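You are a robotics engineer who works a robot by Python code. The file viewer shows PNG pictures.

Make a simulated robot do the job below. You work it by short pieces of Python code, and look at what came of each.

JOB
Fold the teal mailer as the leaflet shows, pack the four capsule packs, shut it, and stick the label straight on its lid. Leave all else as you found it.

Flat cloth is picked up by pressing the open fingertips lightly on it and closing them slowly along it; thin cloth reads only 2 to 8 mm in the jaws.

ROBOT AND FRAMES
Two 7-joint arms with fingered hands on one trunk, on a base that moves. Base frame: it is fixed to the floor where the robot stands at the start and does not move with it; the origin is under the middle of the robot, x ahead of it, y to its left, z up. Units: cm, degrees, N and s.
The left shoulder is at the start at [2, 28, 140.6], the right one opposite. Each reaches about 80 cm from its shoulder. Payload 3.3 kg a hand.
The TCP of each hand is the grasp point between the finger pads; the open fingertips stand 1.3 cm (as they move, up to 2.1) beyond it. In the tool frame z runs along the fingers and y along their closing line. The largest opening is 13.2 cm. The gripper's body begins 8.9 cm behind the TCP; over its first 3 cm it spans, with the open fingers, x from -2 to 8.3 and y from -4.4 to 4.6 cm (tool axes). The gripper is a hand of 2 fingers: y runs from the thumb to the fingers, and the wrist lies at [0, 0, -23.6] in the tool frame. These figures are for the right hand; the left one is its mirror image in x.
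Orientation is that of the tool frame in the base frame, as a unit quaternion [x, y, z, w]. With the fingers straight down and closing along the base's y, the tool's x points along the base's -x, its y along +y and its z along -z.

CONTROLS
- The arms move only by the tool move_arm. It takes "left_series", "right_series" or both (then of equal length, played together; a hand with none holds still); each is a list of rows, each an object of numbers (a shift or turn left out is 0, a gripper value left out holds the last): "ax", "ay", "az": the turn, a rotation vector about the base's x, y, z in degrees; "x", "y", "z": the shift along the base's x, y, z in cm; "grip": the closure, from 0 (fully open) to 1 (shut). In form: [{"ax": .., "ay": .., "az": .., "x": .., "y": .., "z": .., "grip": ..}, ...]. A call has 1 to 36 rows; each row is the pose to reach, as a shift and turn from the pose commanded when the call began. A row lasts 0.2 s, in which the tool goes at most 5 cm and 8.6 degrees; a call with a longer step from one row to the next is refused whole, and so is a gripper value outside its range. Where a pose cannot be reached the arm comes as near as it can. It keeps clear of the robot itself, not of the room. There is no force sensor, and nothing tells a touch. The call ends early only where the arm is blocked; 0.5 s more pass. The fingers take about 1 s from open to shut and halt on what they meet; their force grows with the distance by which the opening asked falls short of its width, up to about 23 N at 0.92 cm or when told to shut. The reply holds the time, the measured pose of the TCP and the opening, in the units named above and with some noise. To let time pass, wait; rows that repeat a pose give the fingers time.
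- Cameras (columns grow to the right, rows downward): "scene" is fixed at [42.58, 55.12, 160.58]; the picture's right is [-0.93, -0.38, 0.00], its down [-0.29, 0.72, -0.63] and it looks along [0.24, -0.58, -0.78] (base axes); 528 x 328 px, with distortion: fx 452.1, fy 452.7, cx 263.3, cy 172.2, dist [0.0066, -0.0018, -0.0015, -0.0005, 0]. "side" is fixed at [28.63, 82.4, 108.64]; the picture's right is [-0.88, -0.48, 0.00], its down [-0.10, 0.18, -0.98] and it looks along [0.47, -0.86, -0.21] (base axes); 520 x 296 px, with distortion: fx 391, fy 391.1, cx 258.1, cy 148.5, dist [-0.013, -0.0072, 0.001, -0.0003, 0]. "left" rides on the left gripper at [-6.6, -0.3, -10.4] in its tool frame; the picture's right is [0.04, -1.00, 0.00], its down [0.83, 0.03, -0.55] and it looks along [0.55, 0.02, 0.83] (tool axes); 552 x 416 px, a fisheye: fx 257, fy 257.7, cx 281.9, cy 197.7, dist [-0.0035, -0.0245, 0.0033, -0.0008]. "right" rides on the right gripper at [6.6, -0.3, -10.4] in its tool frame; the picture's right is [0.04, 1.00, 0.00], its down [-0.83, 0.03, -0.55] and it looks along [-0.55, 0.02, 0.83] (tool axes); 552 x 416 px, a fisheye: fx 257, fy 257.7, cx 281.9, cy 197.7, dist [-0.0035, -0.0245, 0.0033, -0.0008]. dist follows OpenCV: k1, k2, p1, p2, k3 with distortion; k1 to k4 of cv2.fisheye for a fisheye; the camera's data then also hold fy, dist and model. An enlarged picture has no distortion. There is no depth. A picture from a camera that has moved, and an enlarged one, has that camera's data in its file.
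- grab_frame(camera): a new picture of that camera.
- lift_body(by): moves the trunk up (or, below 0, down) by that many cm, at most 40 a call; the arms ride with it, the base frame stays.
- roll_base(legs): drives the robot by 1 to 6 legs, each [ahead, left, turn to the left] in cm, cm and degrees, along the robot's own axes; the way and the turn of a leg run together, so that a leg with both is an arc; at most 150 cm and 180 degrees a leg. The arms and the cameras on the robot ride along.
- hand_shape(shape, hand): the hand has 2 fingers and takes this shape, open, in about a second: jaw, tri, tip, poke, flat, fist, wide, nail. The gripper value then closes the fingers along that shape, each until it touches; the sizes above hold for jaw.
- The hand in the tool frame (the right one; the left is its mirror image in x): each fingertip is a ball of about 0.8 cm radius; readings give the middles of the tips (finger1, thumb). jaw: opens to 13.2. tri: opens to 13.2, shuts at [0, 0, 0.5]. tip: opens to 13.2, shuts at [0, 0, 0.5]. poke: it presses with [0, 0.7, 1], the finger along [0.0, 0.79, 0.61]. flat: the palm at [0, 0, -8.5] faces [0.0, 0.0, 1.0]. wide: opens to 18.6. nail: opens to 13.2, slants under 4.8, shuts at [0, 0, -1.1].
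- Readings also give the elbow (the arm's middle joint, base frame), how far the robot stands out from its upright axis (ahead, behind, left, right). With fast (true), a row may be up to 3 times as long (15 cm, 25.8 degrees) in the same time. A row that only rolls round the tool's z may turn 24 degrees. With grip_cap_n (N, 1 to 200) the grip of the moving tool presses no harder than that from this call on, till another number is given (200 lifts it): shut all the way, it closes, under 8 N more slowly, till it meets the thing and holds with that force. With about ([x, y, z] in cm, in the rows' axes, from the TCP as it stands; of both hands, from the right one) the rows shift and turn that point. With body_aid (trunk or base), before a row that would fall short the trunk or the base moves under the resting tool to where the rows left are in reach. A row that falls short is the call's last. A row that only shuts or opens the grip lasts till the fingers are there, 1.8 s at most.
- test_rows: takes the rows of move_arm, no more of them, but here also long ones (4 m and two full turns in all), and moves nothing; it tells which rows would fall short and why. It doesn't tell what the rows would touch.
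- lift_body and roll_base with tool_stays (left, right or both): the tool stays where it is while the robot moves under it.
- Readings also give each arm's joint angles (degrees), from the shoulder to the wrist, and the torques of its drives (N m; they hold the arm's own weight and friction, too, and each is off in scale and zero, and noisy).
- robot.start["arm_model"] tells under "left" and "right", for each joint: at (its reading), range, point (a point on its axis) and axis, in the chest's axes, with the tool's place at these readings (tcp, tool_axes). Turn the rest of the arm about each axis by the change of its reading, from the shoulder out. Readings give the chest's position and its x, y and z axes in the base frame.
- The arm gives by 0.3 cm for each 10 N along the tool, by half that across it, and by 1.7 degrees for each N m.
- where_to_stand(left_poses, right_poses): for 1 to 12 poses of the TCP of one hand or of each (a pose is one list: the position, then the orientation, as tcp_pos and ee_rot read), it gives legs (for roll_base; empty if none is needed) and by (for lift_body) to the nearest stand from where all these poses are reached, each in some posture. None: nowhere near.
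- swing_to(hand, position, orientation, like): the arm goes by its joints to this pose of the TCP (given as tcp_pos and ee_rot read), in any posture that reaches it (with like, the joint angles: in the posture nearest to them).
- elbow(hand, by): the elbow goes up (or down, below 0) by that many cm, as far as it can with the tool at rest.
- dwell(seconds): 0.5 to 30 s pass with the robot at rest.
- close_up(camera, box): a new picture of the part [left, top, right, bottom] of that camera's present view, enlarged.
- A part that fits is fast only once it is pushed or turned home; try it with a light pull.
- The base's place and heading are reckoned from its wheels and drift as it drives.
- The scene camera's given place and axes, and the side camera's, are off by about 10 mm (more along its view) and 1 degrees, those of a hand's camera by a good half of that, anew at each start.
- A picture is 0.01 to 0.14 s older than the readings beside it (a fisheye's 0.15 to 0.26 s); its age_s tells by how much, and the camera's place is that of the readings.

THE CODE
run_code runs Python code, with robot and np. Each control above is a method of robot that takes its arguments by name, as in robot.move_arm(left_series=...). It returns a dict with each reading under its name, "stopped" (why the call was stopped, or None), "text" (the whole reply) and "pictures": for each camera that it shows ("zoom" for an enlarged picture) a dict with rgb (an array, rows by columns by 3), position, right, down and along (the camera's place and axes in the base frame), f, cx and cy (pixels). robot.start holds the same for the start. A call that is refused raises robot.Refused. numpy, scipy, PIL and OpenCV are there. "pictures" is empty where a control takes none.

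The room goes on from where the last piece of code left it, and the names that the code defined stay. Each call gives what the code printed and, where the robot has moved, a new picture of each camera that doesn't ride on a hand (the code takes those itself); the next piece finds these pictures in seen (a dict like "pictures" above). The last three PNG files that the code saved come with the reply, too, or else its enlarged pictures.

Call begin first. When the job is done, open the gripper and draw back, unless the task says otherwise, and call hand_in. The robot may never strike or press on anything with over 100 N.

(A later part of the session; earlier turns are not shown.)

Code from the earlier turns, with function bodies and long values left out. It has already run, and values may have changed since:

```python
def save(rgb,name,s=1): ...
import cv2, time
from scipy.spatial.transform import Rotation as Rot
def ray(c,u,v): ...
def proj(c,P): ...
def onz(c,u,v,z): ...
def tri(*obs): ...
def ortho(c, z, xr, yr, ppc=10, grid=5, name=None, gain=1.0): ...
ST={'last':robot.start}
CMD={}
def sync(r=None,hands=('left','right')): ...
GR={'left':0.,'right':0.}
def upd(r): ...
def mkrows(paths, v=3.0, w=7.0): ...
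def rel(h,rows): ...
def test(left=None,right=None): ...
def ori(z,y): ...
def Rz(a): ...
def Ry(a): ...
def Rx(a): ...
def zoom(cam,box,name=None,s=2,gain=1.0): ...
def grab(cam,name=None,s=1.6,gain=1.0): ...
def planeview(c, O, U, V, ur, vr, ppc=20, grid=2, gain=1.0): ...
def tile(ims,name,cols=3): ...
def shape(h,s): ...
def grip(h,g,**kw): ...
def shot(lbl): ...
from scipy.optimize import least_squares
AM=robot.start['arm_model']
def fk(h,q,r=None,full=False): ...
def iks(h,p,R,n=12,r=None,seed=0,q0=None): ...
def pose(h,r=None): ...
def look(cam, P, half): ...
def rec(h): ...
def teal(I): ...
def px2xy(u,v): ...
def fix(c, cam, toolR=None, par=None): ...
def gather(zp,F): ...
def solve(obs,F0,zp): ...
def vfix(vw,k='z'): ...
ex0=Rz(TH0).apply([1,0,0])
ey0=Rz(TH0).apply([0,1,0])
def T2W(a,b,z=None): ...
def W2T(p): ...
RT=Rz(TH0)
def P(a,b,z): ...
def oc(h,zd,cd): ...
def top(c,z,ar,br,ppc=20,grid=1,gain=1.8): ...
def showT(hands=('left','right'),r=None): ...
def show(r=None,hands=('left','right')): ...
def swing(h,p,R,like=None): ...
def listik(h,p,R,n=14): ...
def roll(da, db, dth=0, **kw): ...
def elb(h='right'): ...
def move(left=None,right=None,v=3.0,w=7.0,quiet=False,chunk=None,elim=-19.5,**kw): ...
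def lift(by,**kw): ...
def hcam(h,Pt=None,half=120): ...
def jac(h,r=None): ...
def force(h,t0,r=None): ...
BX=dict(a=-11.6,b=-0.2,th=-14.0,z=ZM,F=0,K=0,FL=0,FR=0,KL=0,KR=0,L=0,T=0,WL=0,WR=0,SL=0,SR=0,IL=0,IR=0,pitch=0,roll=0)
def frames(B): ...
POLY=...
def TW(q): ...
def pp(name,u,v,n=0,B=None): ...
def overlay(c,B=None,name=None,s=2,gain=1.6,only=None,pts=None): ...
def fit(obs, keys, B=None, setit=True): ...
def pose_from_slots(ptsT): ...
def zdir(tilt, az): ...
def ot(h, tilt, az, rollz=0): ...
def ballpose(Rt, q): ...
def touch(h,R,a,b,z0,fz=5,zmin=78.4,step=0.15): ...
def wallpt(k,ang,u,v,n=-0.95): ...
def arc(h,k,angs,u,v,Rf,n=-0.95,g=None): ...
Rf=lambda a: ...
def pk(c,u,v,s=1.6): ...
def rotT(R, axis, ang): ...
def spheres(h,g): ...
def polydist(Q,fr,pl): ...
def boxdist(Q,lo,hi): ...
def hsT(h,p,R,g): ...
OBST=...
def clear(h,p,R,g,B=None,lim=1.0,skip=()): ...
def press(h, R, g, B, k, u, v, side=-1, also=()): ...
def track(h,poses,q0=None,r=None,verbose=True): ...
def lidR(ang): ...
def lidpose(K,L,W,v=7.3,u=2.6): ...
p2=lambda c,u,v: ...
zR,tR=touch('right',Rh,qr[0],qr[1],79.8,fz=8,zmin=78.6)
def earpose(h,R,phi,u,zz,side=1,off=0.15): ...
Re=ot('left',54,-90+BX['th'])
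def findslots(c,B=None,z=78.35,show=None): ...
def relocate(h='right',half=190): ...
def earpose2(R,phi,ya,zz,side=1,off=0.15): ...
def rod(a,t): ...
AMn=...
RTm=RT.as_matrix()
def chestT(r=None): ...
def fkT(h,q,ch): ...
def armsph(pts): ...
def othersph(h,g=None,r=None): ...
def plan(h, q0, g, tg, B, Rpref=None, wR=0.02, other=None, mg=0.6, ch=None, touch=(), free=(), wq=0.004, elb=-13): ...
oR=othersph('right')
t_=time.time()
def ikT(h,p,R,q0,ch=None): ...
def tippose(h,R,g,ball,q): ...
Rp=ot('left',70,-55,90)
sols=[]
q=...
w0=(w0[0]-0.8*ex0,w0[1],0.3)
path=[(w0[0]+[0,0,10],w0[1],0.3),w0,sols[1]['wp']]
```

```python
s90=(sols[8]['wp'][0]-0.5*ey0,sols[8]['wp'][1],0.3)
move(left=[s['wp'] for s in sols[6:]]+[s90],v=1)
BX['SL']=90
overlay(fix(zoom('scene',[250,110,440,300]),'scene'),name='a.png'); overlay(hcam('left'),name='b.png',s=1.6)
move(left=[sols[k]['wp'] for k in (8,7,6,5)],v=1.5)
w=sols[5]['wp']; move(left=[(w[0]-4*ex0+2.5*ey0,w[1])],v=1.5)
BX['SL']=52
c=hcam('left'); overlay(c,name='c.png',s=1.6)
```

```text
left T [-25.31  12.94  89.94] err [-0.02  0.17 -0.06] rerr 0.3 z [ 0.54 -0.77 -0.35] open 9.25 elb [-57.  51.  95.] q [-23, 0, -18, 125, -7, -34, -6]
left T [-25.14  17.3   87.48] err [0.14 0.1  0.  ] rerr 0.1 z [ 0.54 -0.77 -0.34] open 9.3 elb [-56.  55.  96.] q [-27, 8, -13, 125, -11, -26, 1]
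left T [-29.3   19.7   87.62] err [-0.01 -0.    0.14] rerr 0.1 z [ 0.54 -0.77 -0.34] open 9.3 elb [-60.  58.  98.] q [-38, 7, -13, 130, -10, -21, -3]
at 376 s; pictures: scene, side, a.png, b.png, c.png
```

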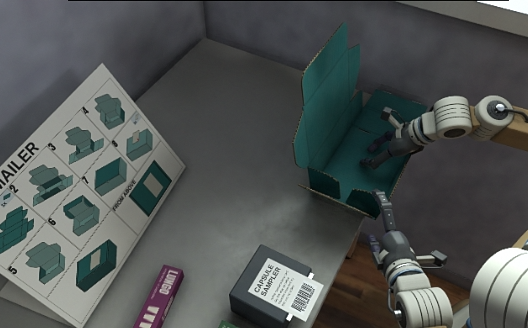

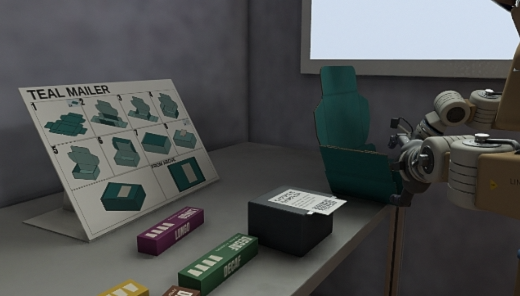

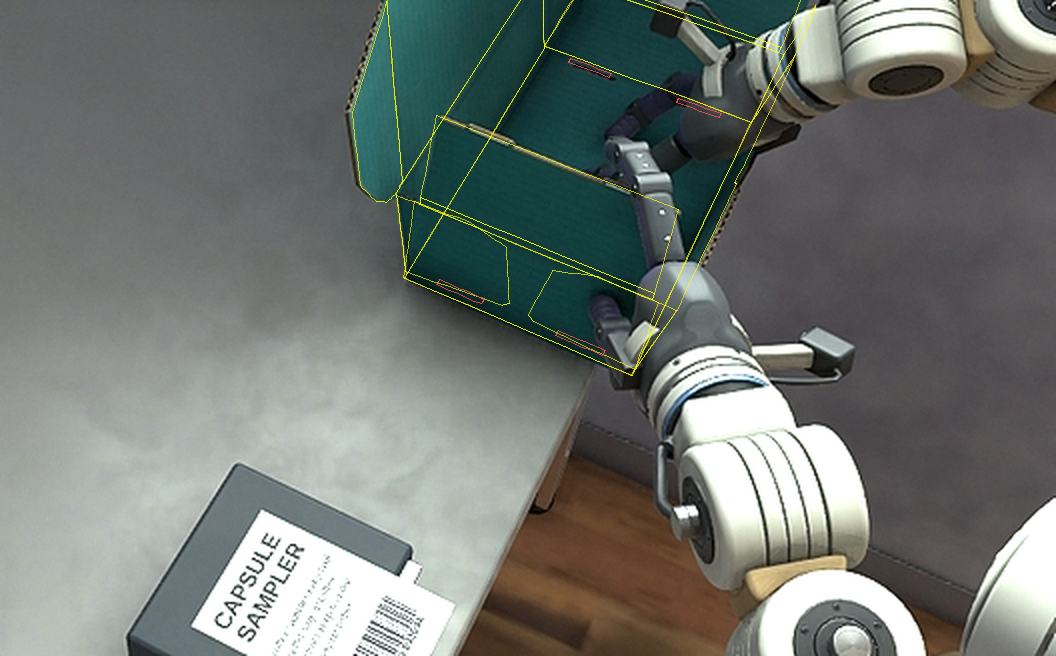

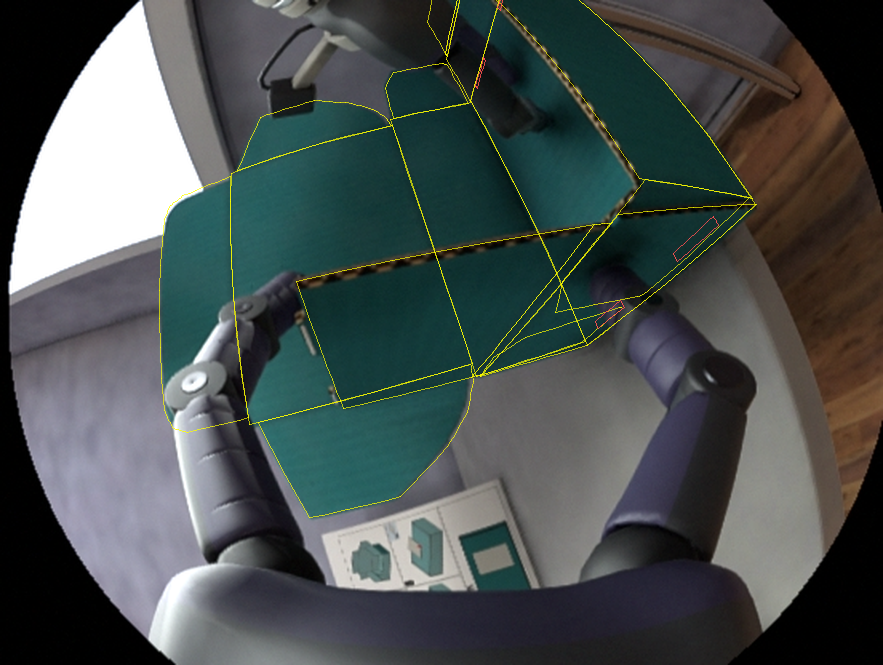

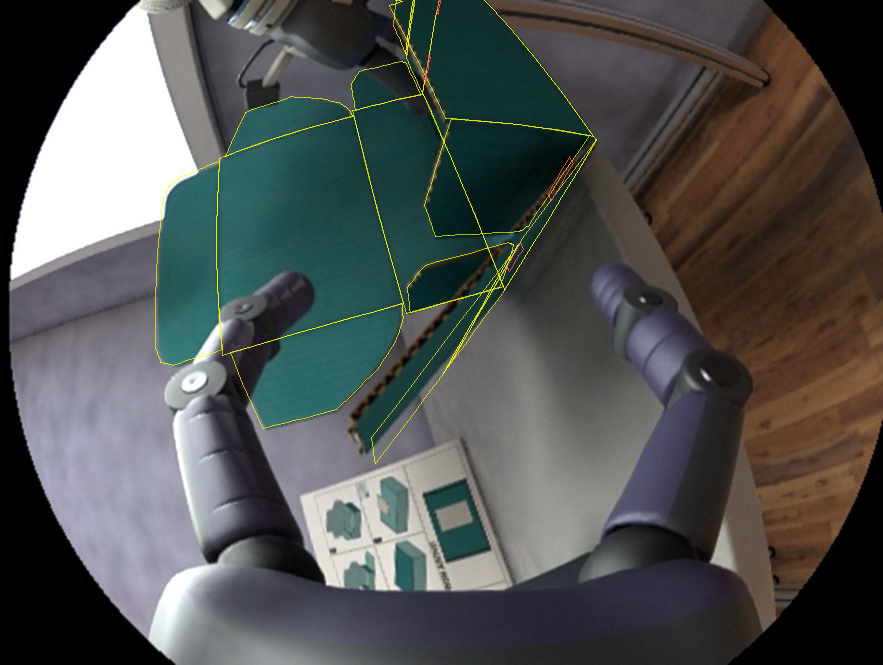

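```python
BX['SL']=55
qr=pp('base',0.6,-7.2); Rh=ot('right',35,0)
move(right=[(CMD['right'][0]+[0,0,2],None,0.78),(ballpose(Rh,(qr[0],qr[1],81)),Rh,0.78)],v=1.5)
zR,tR=touch('right',Rh,qr[0],qr[1],79.7,fz=11,zmin=78.6)
cr=relocate(); oR=othersph('right')
def gfor(d): # grip value of the jaw for a distance d between the ball middles
    return float(np.interp(d,[1.25,4.9,8.15,14.85],[1,0.75,0.5,0]))
q=np.array([-15,39,-41,119,11,-16,22.]); RS=[]
seq=[(55,0,None),(65,0,None),(78,0,None),(90,2,None),(91,20,None),(91,40,None),(91,60,None),(91,75,5.6),(91,90,5.0),(91,105,4.6),(91,120,4.3),(90.5,135,4.0),(90,150,3.5),(90,165,3.0),(90,178,2.7)]
for Sg,I,u2 in seq:
    B=dict(BX,SL=Sg,IL=I); u1=6.0 if I<150 else 5.5
    tg=[('fin',pp('IL',u1,-0.5,-0.95,B))]
    tl=np.interp(I+Sg,[55,90,130,165],[80,72,62,45])
    if u2 is None: g=0.45; Rp=ot('left',tl,-80,90)
    else:
        t2=pp('SL',u2,-0.5,-0.95,B); tg.append(('thu',t2)); g=gfor(np.linalg.norm(t2-tg[0][1]))
        y=tg[0][1]-t2; y/=np.linalg.norm(y); zd=np.cross([1,0,0],y); zd=zd if zd[2]<0 else -zd; zd=zd+[0.25,0,0]
        Rp=RT*ori(zd,y)
    q,e=ikT('left',tippose('left',Rp,g,'fin',tg[0][1]),Rp,q)
    s=plan('left',q,g,tg,B,Rp,other=oR,touch=('SL','PL','IL','FL','KL')); q=s['q']; RS.append(s); print(Sg,I,'g %.2f'%g,s['txt'])
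```

```text
right T [-20.87  -6.64  81.44] err [-0.1   0.01  0.05] rerr 0.2 z [ 0.57  0.   -0.82] open 2.88 elb [-61.  -8.  99.] q [30, 0, -27, 77, -32, -64, 122]
  79.55 meas 79.59 [ 2.21  0.34 -0.94]
  79.40 meas 79.42 [ 1.67 -0.02 -1.03]
  79.25 meas 79.38 [ 3.32 -0.4  -3.95]
  79.10 meas 79.30 [ 4.83 -0.07 -6.58]
  78.95 meas 79.31 [  4.67  -0.33 -10.23]
  78.80 meas 79.31 [  5.36  -1.05 -14.41]
1 1 0.91 [-16.96  12.37]
-1 1 0.89 [-25.26  12.38]
1 -1 0.91 [-17.08 -10.83]
-1 -1 0.89 [-25.43 -10.77]
box [-21.18   0.79] -0.32908461735416805 res [0.2  0.24 0.21 0.22]
55 0 g 0.45 T [-23.   24.5  86. ] tilt 64 az -86 cam [-0.9 -0.2  0.3] q [-5, 57, -25, 112, -26, 5, 55] elb [-36.  68. 106.] e 0.00 c 0.12 {'IL': 'fin2 -0.0', 'disp': 'thu0 0.6', 'label': 'body 0.6'}
65 0 g 0.45 T [-21.9  22.1  87. ] tilt 71 az -80 cam [-1.  -0.2  0. ] q [-7, 51, -26, 111, -18, 4, 36] elb [-38.  67. 103.] e 0.00 c 0.01 {'IL': 'finT 0.0', 'disp': 'body 0.6', 'label': 'body 0.8'}
78 0 g 0.45 T [-21.9  18.8  88.1] tilt 75 az -80 cam [-1.  -0.2  0. ] q [-3, 46, -28, 110, -18, 3, 34] elb [-37.  64. 101.] e 0.00 c 0.00 {'IL': 'finT 0.0'}
90 2 g 0.45 T [-21.9  15.8  88.8] tilt 72 az -80 cam [-1.  -0.2 -0. ] q [3, 43, -30, 112, -22, -6, 36] elb [-36.  62. 100.] e 0.00 c 0.00 {'IL': 'finT 0.0'}
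91 20 g 0.45 T [-22.   13.9  88.8] tilt 67 az -80 cam [-1.  -0.2 -0. ] q [9, 40, -33, 113, -27, -15, 40] elb [-35.  60. 100.] e 0.00 c 0.00 {'FL': 'thuT 0.8', 'IL': 'finT 0.0'}
91 40 g 0.45 T [-21.9  12.3  88.4] tilt 59 az -80 cam [-1.  -0.1 -0. ] q [18, 38, -36, 113, -35, -25, 45] elb [-32.  57. 100.] e 0.00 c 0.00 {'FL': 'thuT -0.0', 'SL': 'thuT 0.1', 'IL': 'finT 0.0'}
91 60 g 0.45 T [-21.8  11.4  87.6] tilt 47 az -79 cam [-1.  -0.1 -0.1] q [31, 33, -41, 110, -54, -36, 58] elb [-28.  53. 102.] e 0.00 c 0.01 {'FL': 'thuT -0.0', 'SL': 'thuT -0.0', 'IL': 'finT 0.0'}
91 75 g 0.46 T [-21.7  10.9  86.8] tilt 39 az -67 cam [-1.  -0.1 -0.2] q [42, 28, -52, 109, -65, -50, 73] elb [-26.  48. 104.] e 0.00 c 0.00 {'FL': 'thuT 0.1', 'SL': 'thuT 0.0', 'IL': 'finT -0.0'}
91 90 g 0.47 T [-21.7  10.6  85.7] tilt 32 az -63 cam [-1.  -0.1 -0.2] q [60, 26, -73, 104, -67, -44, 90] elb [-22.  45. 109.] e 0.00 c 0.00 {'FL': 'thuT -0.0', 'SL': 'thuT 0.0', 'IL': 'finT -0.0'}
91 105 g 0.50 T [-21.7  10.5  84.7] tilt 25 az -55 cam [-1.  -0.1 -0.2] q [76, 19, -92, 98, -66, -34, 103] elb [-21.  40. 115.] e 0.00 c 0.00 {'FL': 'thuT -0.0', 'KL': 'thuT 0.9', 'SL': 'thuT 0.0', 'IL': 'finT -0.0'}
91 120 g 0.56 T [-21.7  10.6  83.8] tilt 19 az -41 cam [-1.  -0.  -0.2] q [86, 9, -106, 90, -66, -23, 110] elb [-22.  35. 119.] e 0.00 c 0.01 {'FL': 'thuT -0.1', 'KL': 'thuT 0.8', 'SL': 'thuT 0.0', 'IL': 'finT -0.0'}
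90.5 135 g 0.63 T [-21.7  10.9  82.9] tilt 15 az -18 cam [-1.  -0.  -0.2] q [91, -1, -116, 81, -65, -11, 112] elb [-24.  31. 121.] e 0.00 c 0.01 {'FL': 'thuT -0.1', 'KL': 'thuT 0.8', 'SL': 'thuT 0.0', 'IL': 'finT -0.0'}
90 150 g 0.73 T [-21.7  11.6  82.3] tilt 14 az -13 cam [-1.  -0.  -0.2] q [91, -2, -119, 80, -64, -9, 113] elb [-25.  30. 121.] e 0.00 c 0.01 {'FL': 'thuT -0.1', 'KL': 'thuT 0.8', 'SL': 'thuT 0.0', 'IL': 'finT -0.0'}
90 165 g 0.82 T [-21.7  12.2  81.6] tilt 14 az 4 cam [-1.   0.  -0.2] q [91, -6, -122, 75, -65, -5, 112] elb [-26.  29. 121.] e 0.00 c 0.04 {'FL': 'thuT -0.1', 'KL': 'thuT 0.7', 'SL': 'thuT 0.0', 'IL': 'finT -0.0'}
90 178 g 0.90 T [-21.7  12.8  81.2] tilt 15 az 19 cam [-1.   0.  -0.2] q [90, -9, -124, 70, -67, -1, 110] elb [-27.  28. 121.] e 0.01 c 0.06 {'FL': 'thuT -0.1', 'KL': 'thuT 0.6', 'SL': 'thuT 0.0', 'IL': 'finT -0.0'}
at 383 s; pictures: scene, side, 467_zoom.png
```

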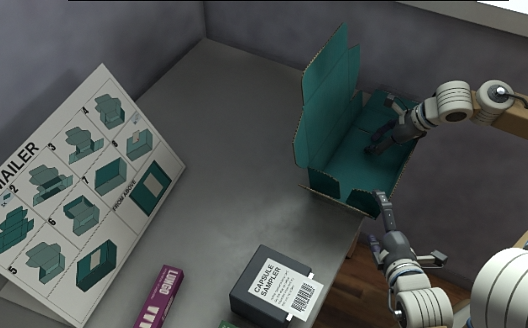

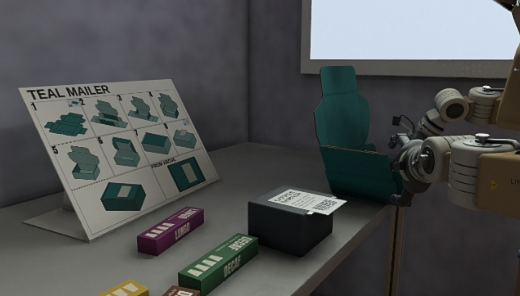

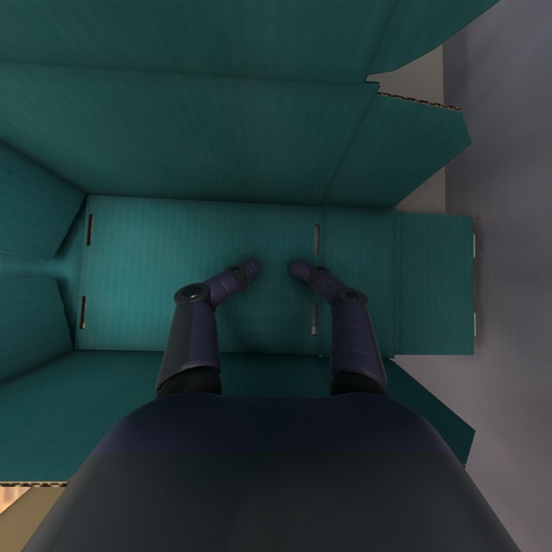

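```python
BX['b']=0.5
for s in RS: s['wp']=(s['wp'][0]-0.29*ey0,s['wp'][1],s['wp'][2])
q=np.array([-21,27,-45,114,24,-11,6.]); ST0=[]
for Sg,v,dn,az in ((55,-11,1.2,-55),(55,-4.5,1.2,-57),(55,-4.5,0,-57),(66,-4.0,0,-62),(78,-2.5,0,-72)):
    B=dict(BX,SL=Sg,IL=0); tg=[('fin',pp('IL',6.2,v,-0.95-dn,B))]; Rp=ot('left',80,az,90)
    q,e=ikT('left',tippose('left',Rp,0.45,'fin',tg[0][1]),Rp,q)
    s=plan('left',q,0.45,tg,B,Rp,other=oR,touch=('SL','PL','IL'),mg=1.5); q=s['q']; ST0.append(s); print(Sg,s['txt'])
path=[(P(-35,20,88),CMD['left'][1],0.45)]+[s['wp'] for s in ST0]+[(s['wp'][0],s['wp'][1],0.45) for s in RS[3:7]]
t=test(left=path)
```

```text
55 T [-32.2  24.4  84.8] tilt 82 az -62 cam [-0.9 -0.5 -0.1] q [-29, 41, -44, 114, 24, 13, 8] elb [-48.  68. 101.] e 0.00 c 0.02 {}
55 T [-26.2  24.2  84.8] tilt 80 az -57 cam [-0.8 -0.5 -0. ] q [-24, 40, -40, 114, 23, 5, 18] elb [-47.  66. 100.] e 0.00 c 0.00 {}
55 T [-26.2  23.3  85.5] tilt 80 az -57 cam [-0.8 -0.5  0. ] q [-23, 39, -40, 115, 22, 3, 17] elb [-47.  66. 100.] e 0.00 c 0.00 {'IL': 'finT 0.0'}
66 T [-25.7  20.9  87.1] tilt 80 az -62 cam [-0.9 -0.5 -0. ] q [-18, 41, -40, 117, 17, 0, 20] elb [-44.  66. 100.] e 0.00 c 0.00 {'IL': 'finT 0.0'}
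78 T [-24.   18.2  88.2] tilt 80 az -72 cam [-1.  -0.3 -0. ] q [-7, 45, -40, 113, 4, 1, 28] elb [-39.  65. 101.] e 0.00 c 0.00 {'IL': 'finT -0.0'}
every row is in reach
left fingertips at the last pose, as now bent (base frame): [[47.9, -10.8, 91.0], [48.6, -3.3, 83.3]]
at 383 s; pictures: scene, side
```

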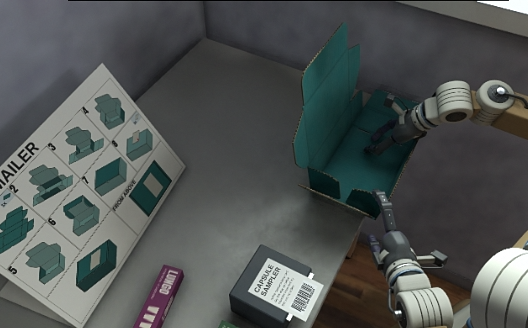

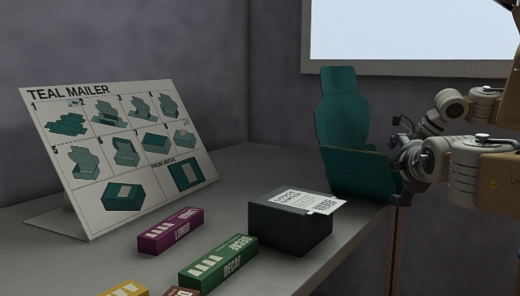

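```python
path[0]=(P(-35,20,88),CMD['left'][1],0.45)
move(left=[(P(-34,18,88),None,0.45)]+path[1:3],v=2); robot.dwell(seconds=0.5)
move(left=path[3:],v=1,w=4)
BX.update(SL=91,IL=60)
overlay(fix(zoom('scene',[250,110,440,300]),'scene'),name='a.png'); overlay(hcam('left'),name='b.png',s=1.6); overlay(hcam('right'),name='c.png',s=1.6)
```

```text
left T [-26.13  24.36  84.79] err [ 0.1   0.12 -0.03] rerr 0.3 z [ 0.54 -0.83 -0.17] open 7.32 elb [-56.  62.  99.] q [-36, 17, -6, 114, -13, 7, 6]
left T [-21.6   11.15  87.57] err [0.15 0.08 0.01] rerr 0.1 z [ 0.13 -0.72 -0.68] open 7.39 elb [-31.  50.  99.] q [24, 26, -28, 111, -64, -40, 54]
at 392 s; pictures: scene, side, a.png, b.png, c.png
```

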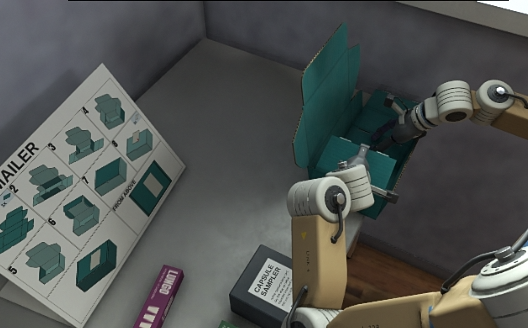

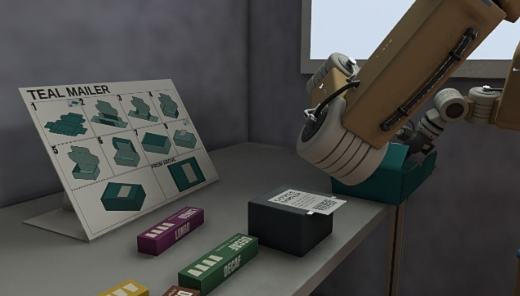

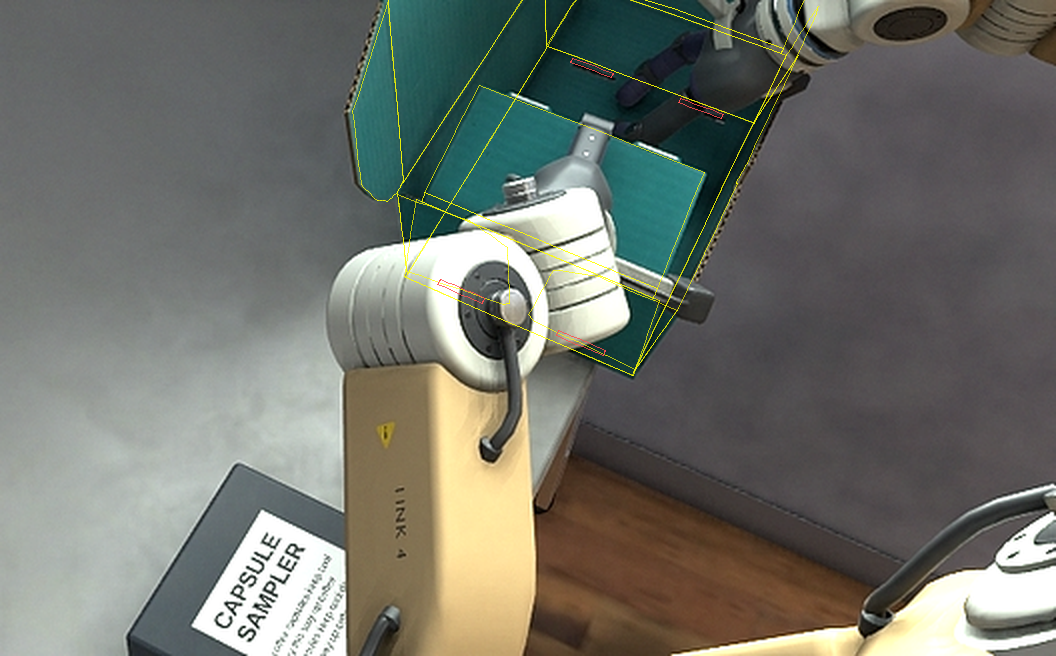

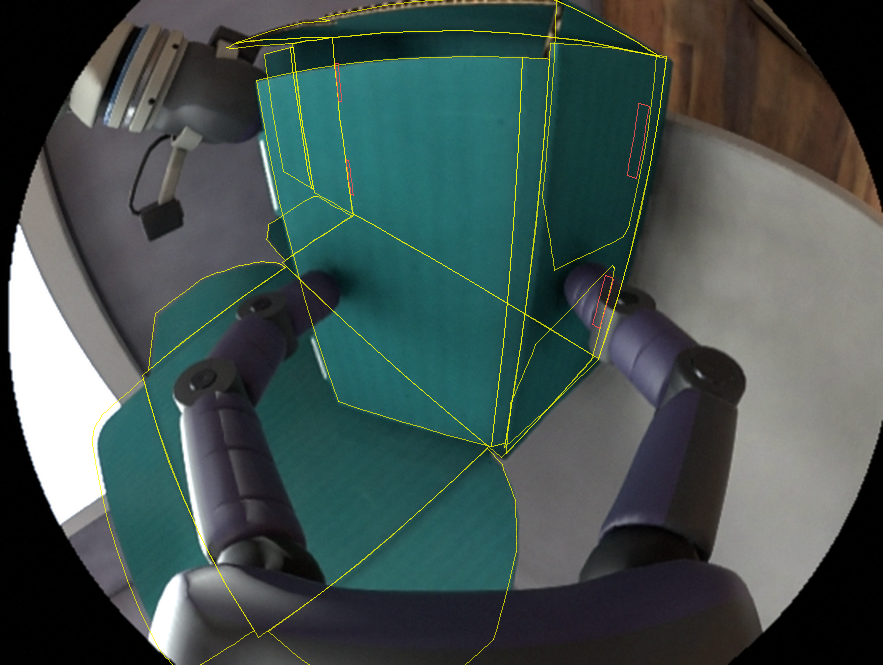

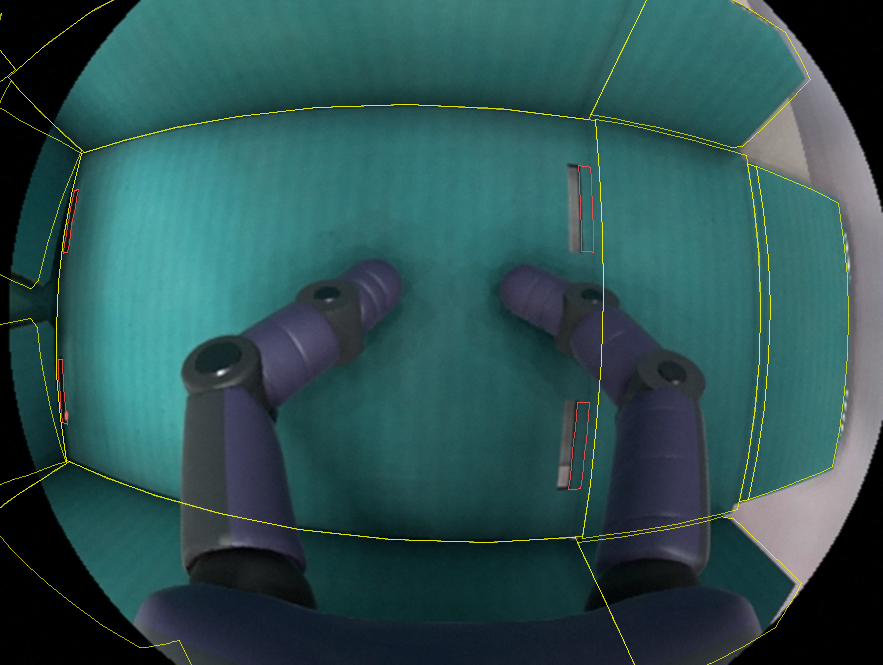

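```python
def tipgap(h,r=None):
    t=np.array((r or ST['last'])[h+'_fingertips']); return np.linalg.norm(t[0]-t[1])
def gwait(h,g,tmax=5,tol=0.3,**kw):
    want=np.interp(g,[0,0.5,0.75,1],[14.85,8.15,4.9,1.55]); grip(h,g,**kw); t=0; last=99
    while t<tmax and abs(tipgap(h)-want)>tol:
        upd(robot.dwell(seconds=0.5)); t+=0.5
    print('   g %.2f gap %.2f want %.2f after %.1f s'%(g,tipgap(h),want,t),ST['last'][h+'_fingertips'])
move(left=[(s['wp'][0],s['wp'][1],0.45) for s in RS[7:9]],v=0.8,w=3)
for s in RS[9:12]:
    move(left=[(s['wp'][0],s['wp'][1])],v=0.6,w=3,quiet=True); gwait('left',s['wp'][2])
show(hands=['left'])
BX.update(SL=90.5,IL=135)
overlay(hcam('left'),name='b.png',s=1.6); overlay(hcam('right',P(-21,9,82),110),name='c.png',s=1.6)
```

```text
left T [-21.68  10.22  85.69] err [ 0.07 -0.06 -0.05] rerr 0.5 z [ 0.24 -0.48 -0.84] open 7.36 elb [-27.  44. 103.] q [42, 18, -46, 103, -83, -56, 80]
   g 0.50 gap 7.88 want 8.11 after 0.0 s [[0.01, 3.89, 0.56], [-0.06, -3.99, 0.4]]
   g 0.56 gap 7.44 want 7.39 after 0.0 s [[0.03, 3.64, 0.46], [-0.04, -3.8, 0.42]]
   g 0.63 gap 7.03 want 6.49 after 5.0 s [[0.02, 3.63, 0.46], [0.01, -3.4, 0.43]]
left T [-21.77  10.58  82.94] err [-0.03 -0.05  0.01] rerr 0.3 z [ 0.24 -0.08 -0.97] open 5.39 elb [-24.  32. 115.] q [74, 4, -88, 76, -85, -31, 100]
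at 406 s; pictures: scene, side, b.png, c.png
```

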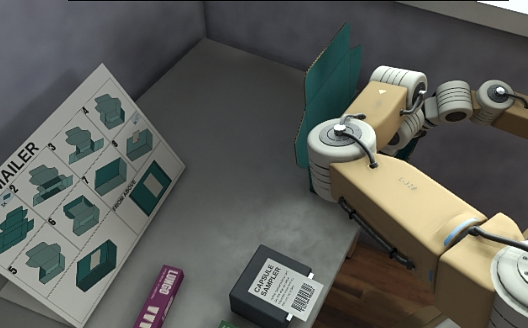

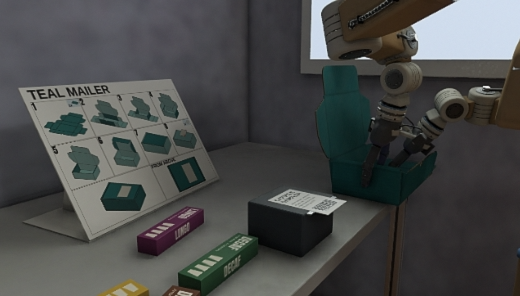

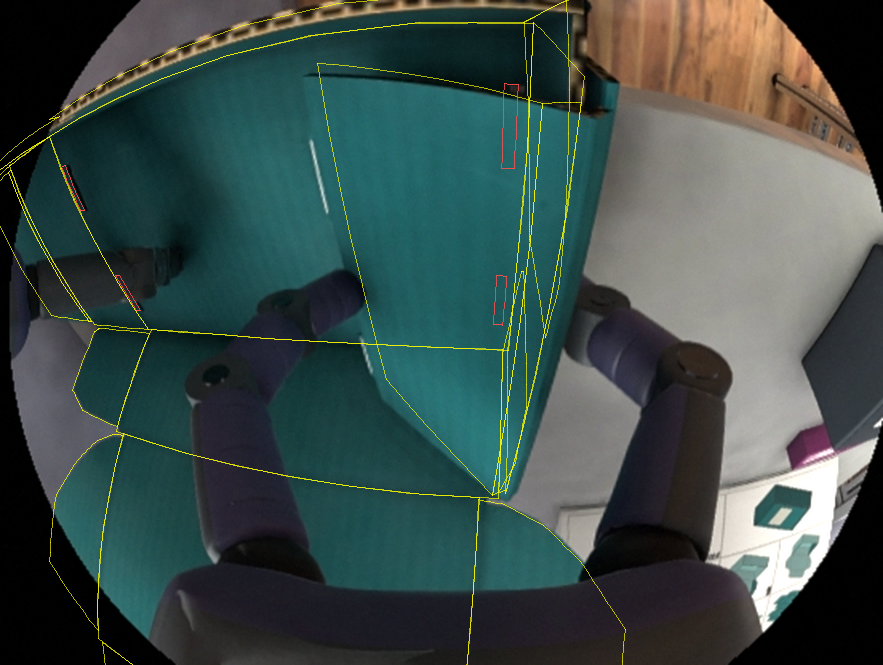

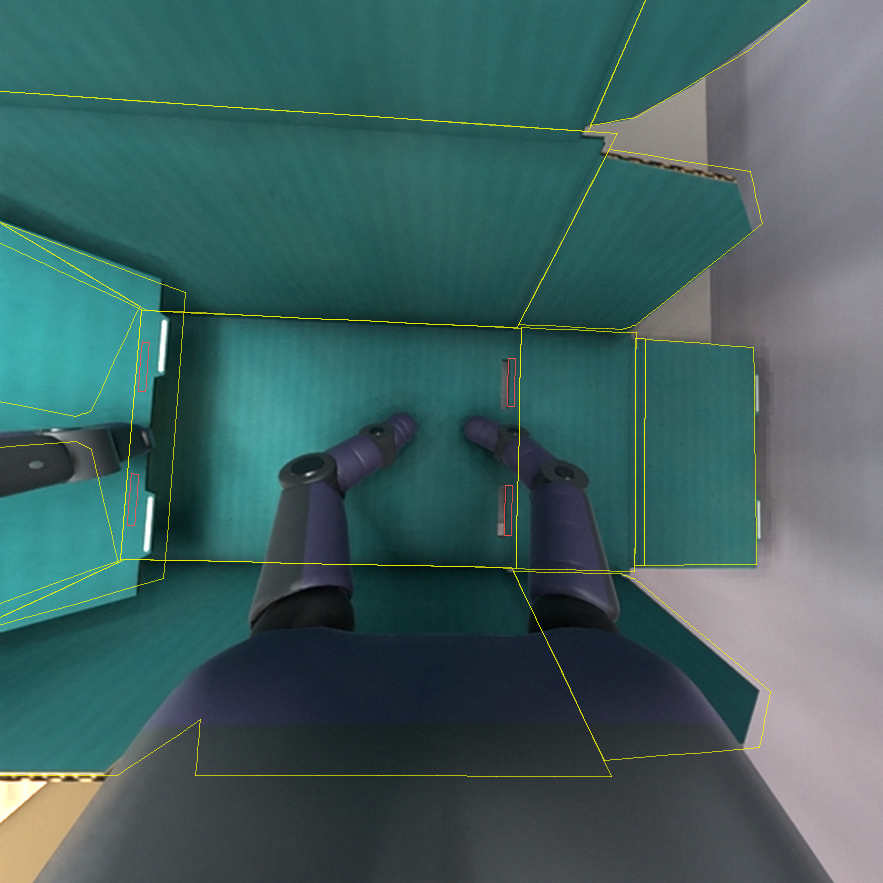

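```python
def balls(h,r=None):
    r=r or ST['last']; p,R=pose(h,r); return np.array([W2T(p+R.apply(t)) for t in r[h+'_fingertips']])
print(balls('left'))
zoom('left',[300,0,440,130],'a.png',1.5,1.6)
grip('left',0.72)
for i in range(6):
    print(ST['last']['clock'],ST['last']['left_fingertips'],balls('left')[:,1]); upd(robot.dwell(seconds=0.5))
overlay(hcam('left'),name='b.png',s=1.6)
```

```text
[[-21.67   6.93  82.79]
 [-21.62  13.94  82.23]]
405.9 [[0.02, 3.63, 0.46], [0.01, -3.4, 0.43]] [ 6.81 13.82]
406.4 [[0.01, 3.57, 0.49], [0.01, -3.4, 0.43]] [ 6.87 13.82]
406.9 [[0.01, 3.57, 0.49], [0.01, -3.4, 0.43]] [ 6.87 13.82]
407.4 [[0.01, 3.57, 0.49], [0.01, -3.4, 0.43]] [ 6.87 13.82]
407.9 [[0.01, 3.57, 0.49], [0.01, -3.4, 0.43]] [ 6.87 13.82]
408.5 [[0.01, 3.57, 0.49], [0.01, -3.4, 0.43]] [ 6.87 13.82]
at 409 s; pictures: scene, side, a.png, b.png
```

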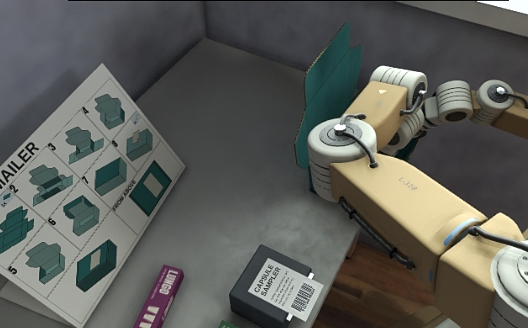

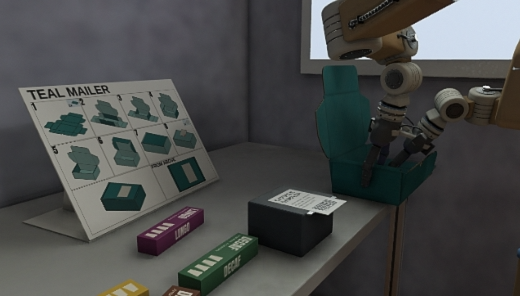

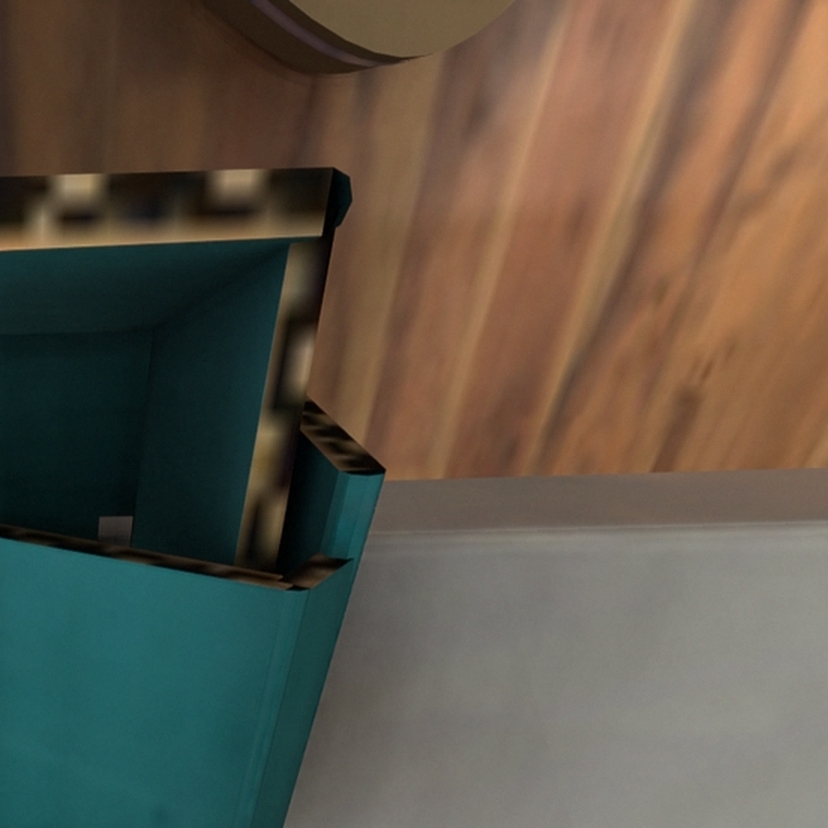

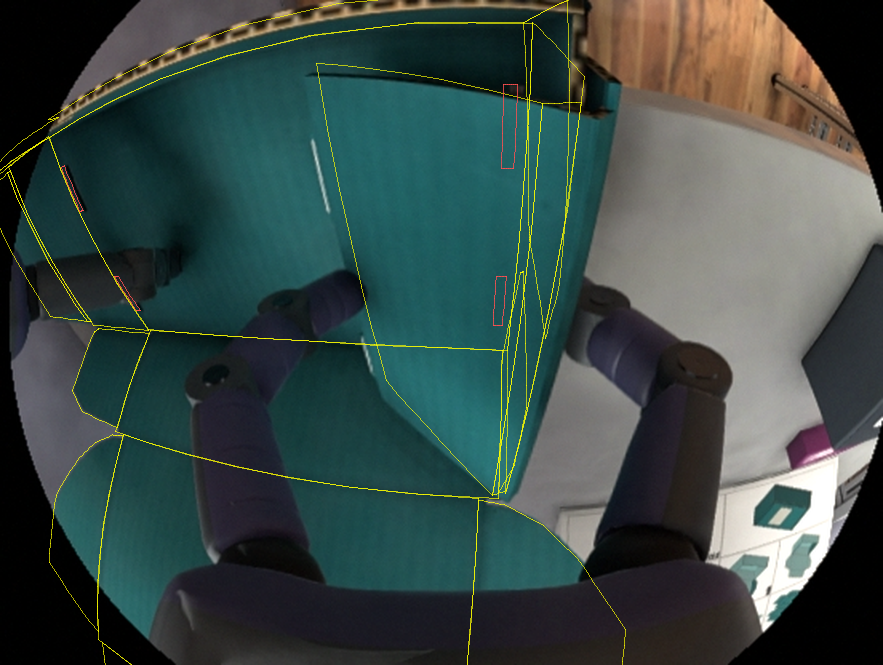

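```python
r=ST['last']; d=tipgap('left'); gcur=gfor(d); print(d,gcur)
q=np.array(r['left_joint angles']); YS=[]
for I,u1,u2 in ((141,6.3,3.6),(148,6.2,3.3),(155,6.0,3.0),(162,5.8,2.8),(169,5.6,2.6),(175,5.5,2.5),(180,5.5,2.5)):
    B=dict(BX,SL=90,IL=I); t1=pp('IL',u1,0,-0.95,B); t2=pp('SL',u2,0,-0.95,B); gap=np.linalg.norm(t1-t2)
    dv=np.sqrt(max(0,d*d-gap*gap))/2; t1=pp('IL',u1,-dv-0.3,-0.95,B); t2=pp('SL',u2,dv-0.3,-0.95,B)
    y=(t1-t2)/np.linalg.norm(t1-t2); zd=np.array([0.12,0,-1.]); zd-=y*(zd@y); Rp=RT*ori(zd,y)
    q,e=ikT('left',tippose('left',Rp,gcur,'fin',t1),Rp,q)
    s=plan('left',q,gcur,[('fin',t1),('thu',t2)],B,Rp,other=oR,touch=('SL','PL','IL','FL','KL')); q=s['q']; YS.append(s); print(I,'dv %.1f'%dv,s['txt'])
test(left=[(s['wp'][0],s['wp'][1]) for s in YS])
```

```text
6.970258244857216 0.5907493657802142
141 dv 1.5 T [-21.5  10.8  82.4] tilt 6 az -42 cam [-0.9  0.4 -0.1] q [86, 3, -110, 72, -66, -4, 74] elb [-23.  32. 120.] e 0.00 c 0.00 {'KL': 'thuT -0.0', 'SL': 'thuT 0.0', 'IL': 'finT -0.0'}
148 dv 2.0 T [-21.5  11.1  82. ] tilt 6 az -38 cam [-0.8  0.6 -0.1] q [88, 2, -113, 72, -64, -1, 65] elb [-24.  31. 120.] e 0.00 c 0.00 {'KL': 'thuT -0.0', 'SL': 'thuT 0.0', 'IL': 'finT 0.0'}
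155 dv 2.4 T [-21.5  11.4  81.7] tilt 5 az -45 cam [-0.7  0.7 -0.1] q [88, 2, -115, 72, -62, 1, 57] elb [-23.  32. 120.] e 0.00 c 0.00 {'KL': 'thuT 0.0', 'SL': 'thuT 0.0', 'IL': 'finT 0.0'}
162 dv 2.7 T [-21.5  11.8  81.5] tilt 4 az -50 cam [-0.6  0.8 -0.1] q [89, 2, -117, 72, -61, 3, 49] elb [-23.  32. 121.] e 0.00 c 0.00 {'KL': 'thuT 0.0', 'SL': 'thuT 0.0', 'IL': 'finT 0.0'}
169 dv 3.0 T [-21.5  12.1  81.3] tilt 4 az -65 cam [-0.5  0.9 -0.1] q [89, 3, -119, 72, -59, 5, 42] elb [-23.  32. 121.] e 0.00 c 0.00 {'KL': 'thuT 0.0', 'SL': 'thuT 0.0', 'IL': 'finT 0.0'}
175 dv 3.1 T [-21.5  12.4  81.2] tilt 3 az -70 cam [-0.4  0.9 -0.1] q [90, 2, -120, 72, -58, 6, 37] elb [-23.  32. 121.] e 0.00 c 0.00 {'KL': 'thuT 0.0', 'SL': 'thuT 0.0', 'PL': 'fin0 0.8', 'IL': 'finT 0.0'}
180 dv 3.2 T [-21.5  12.6  81.1] tilt 3 az -50 cam [-0.4  0.9 -0. ] q [90, 2, -121, 73, -58, 6, 34] elb [-23.  31. 121.] e 0.00 c 0.00 {'FL': 'finT 0.6', 'KL': 'thuT 0.1', 'SL': 'thuT 0.0', 'PL': 'fin0 0.3', 'IL': 'finT 0.0'}
every row is in reach
left fingertips at the last pose, as now bent (base frame): [[45.3, -6.1, 80.5], [52.0, -4.2, 80.7]]
at 409 s; pictures: scene, side
```

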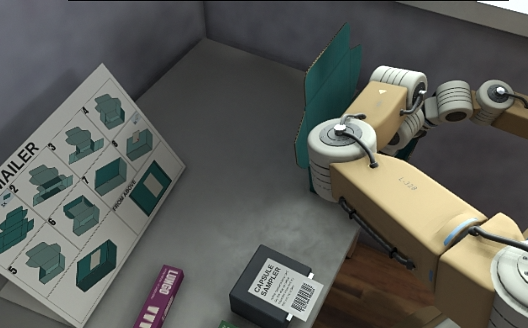

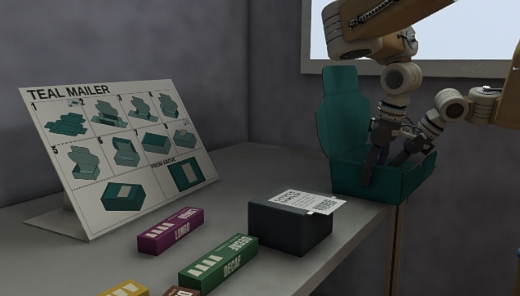

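```python
gwait('left',0.59,tmax=1)
sh=-0.15*ey0
for s in YS[:4]:
    move(left=[(s['wp'][0]+sh,s['wp'][1])],v=0.5,w=3); print('   ',ST['last']['left_fingertips'],balls('left').ravel())
BX.update(SL=90,IL=162)
overlay(hcam('left'),name='b.png',s=1.6); overlay(hcam('right',P(-21,11,81),70),name='c.png',s=1.6)
zoom('side',[300,120,450,220],'a.png',2,2.2)
```

```text
g 0.59 gap 7.21 want 6.98 after 0.5 s [[-0.01, 3.67, 0.54], [0.03, -3.54, 0.48]]
left T [-21.58  10.67  82.59] err [-0.1   0.05  0.2 ] rerr 1.0 z [ 0.08 -0.08 -0.99] open 5.71 elb [-23.  32. 118.] q [83, 4, -101, 72, -72, -9, 71]
    [[0.05, 3.75, 0.56], [-0.05, -3.72, 0.47]] [-23.09   7.22  82.18 -19.99  14.02  81.98]
left T [-21.21  10.54  82.43] err [ 0.27 -0.38  0.44] rerr 3.6 z [ 0.08 -0.07 -0.99] open 5.89 elb [-24.  32. 118.] q [83, 4, -103, 70, -71, -8, 64]
    [[0.06, 3.88, 0.51], [-0.05, -3.72, 0.47]] [-23.2    7.2   81.98 -19.21  13.67  81.91]
left T [-20.94  11.01  82.3 ] err [ 0.54 -0.26  0.62] rerr 5.0 z [ 0.08 -0.07 -0.99] open 5.94 elb [-23.  32. 119.] q [85, 4, -106, 72, -69, -6, 58]
    [[0.06, 3.88, 0.51], [0.0, -3.74, 0.37]] [-23.34   7.96  81.83 -18.51  13.85  81.91]
left T [-20.86  11.14  82.27] err [ 0.61 -0.47  0.8 ] rerr 5.1 z [ 0.06 -0.07 -1.  ] open 5.96 elb [-23.  32. 119.] q [86, 5, -108, 72, -68, -4, 50]
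    [[0.07, 3.8, 0.37], [0.0, -3.74, 0.37]] [-23.59   8.49  81.92 -18.08  13.65  81.89]
at 418 s; pictures: scene, side, b.png, c.png, a.png
```

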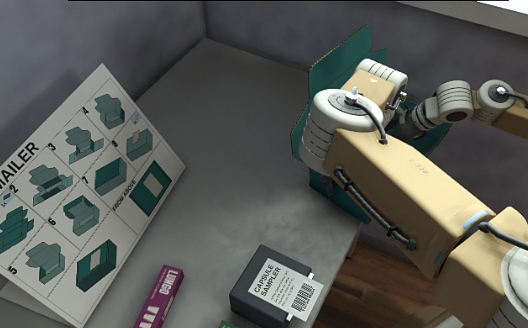

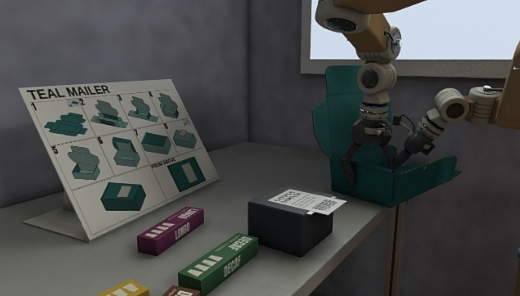

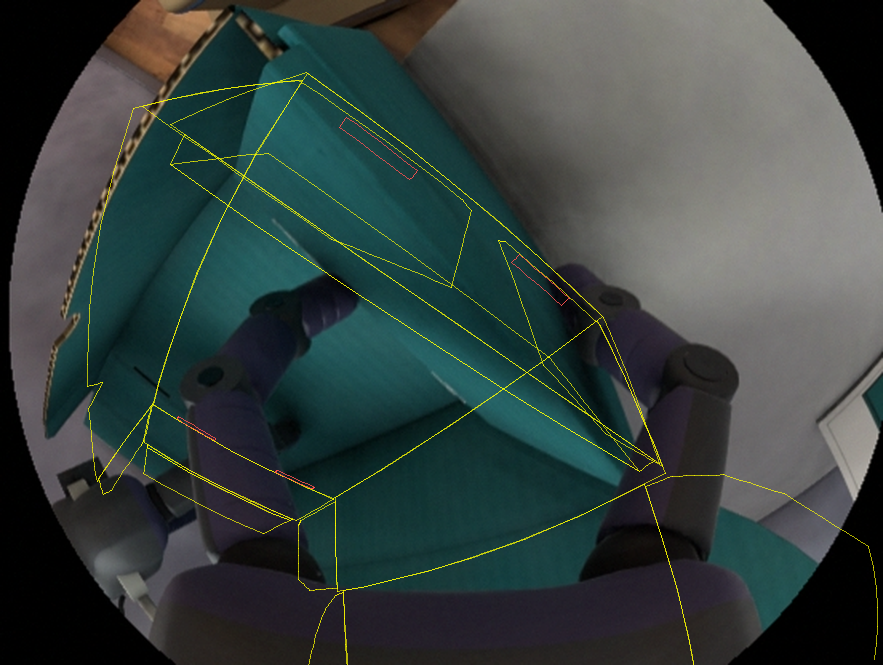

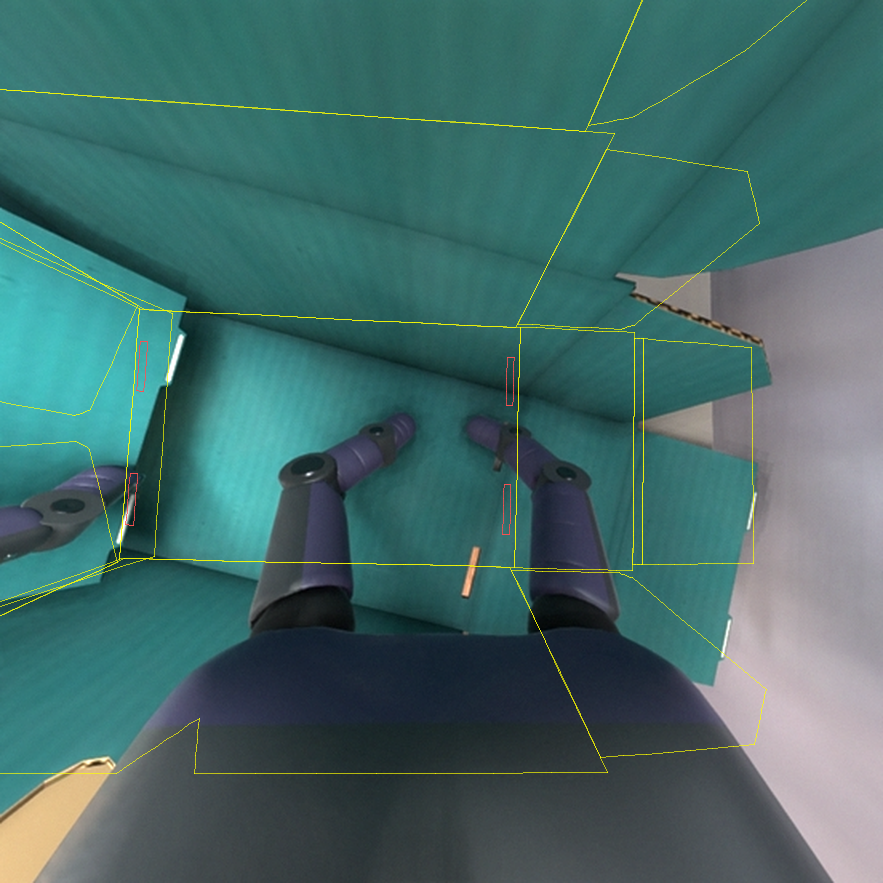

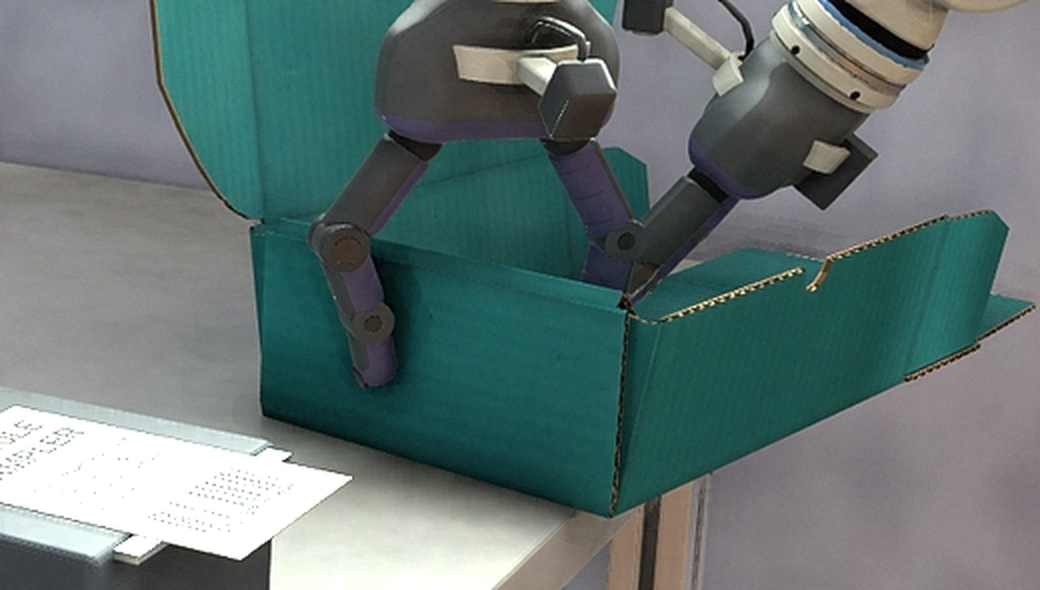

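```python
move(left=[(s['wp'][0]+sh,s['wp'][1]) for s in YS[2::-1]],v=0.6,w=4); print(balls('left'))
BX.update(a=-23.5,b=0.8,th=-12,IL=135)
cr=hcam('right',P(-23,0,78.3),190); top(cr,78.25,(-36,-10),(-20,20),26,1).save('a.png')
c=hcam('left'); overlay(c,name='b.png',s=1.6)
```

```text
left T [-21.34  10.88  82.39] err [0.13 0.25 0.  ] rerr 0.3 z [ 0.08 -0.07 -0.99] open 5.48 elb [-23.  32. 118.] q [83, 5, -102, 72, -72, -9, 70]
[[-22.78   7.88  82.1 ]
 [-19.63  14.24  81.83]]
at 421 s; pictures: scene, side, a.png, b.png
```

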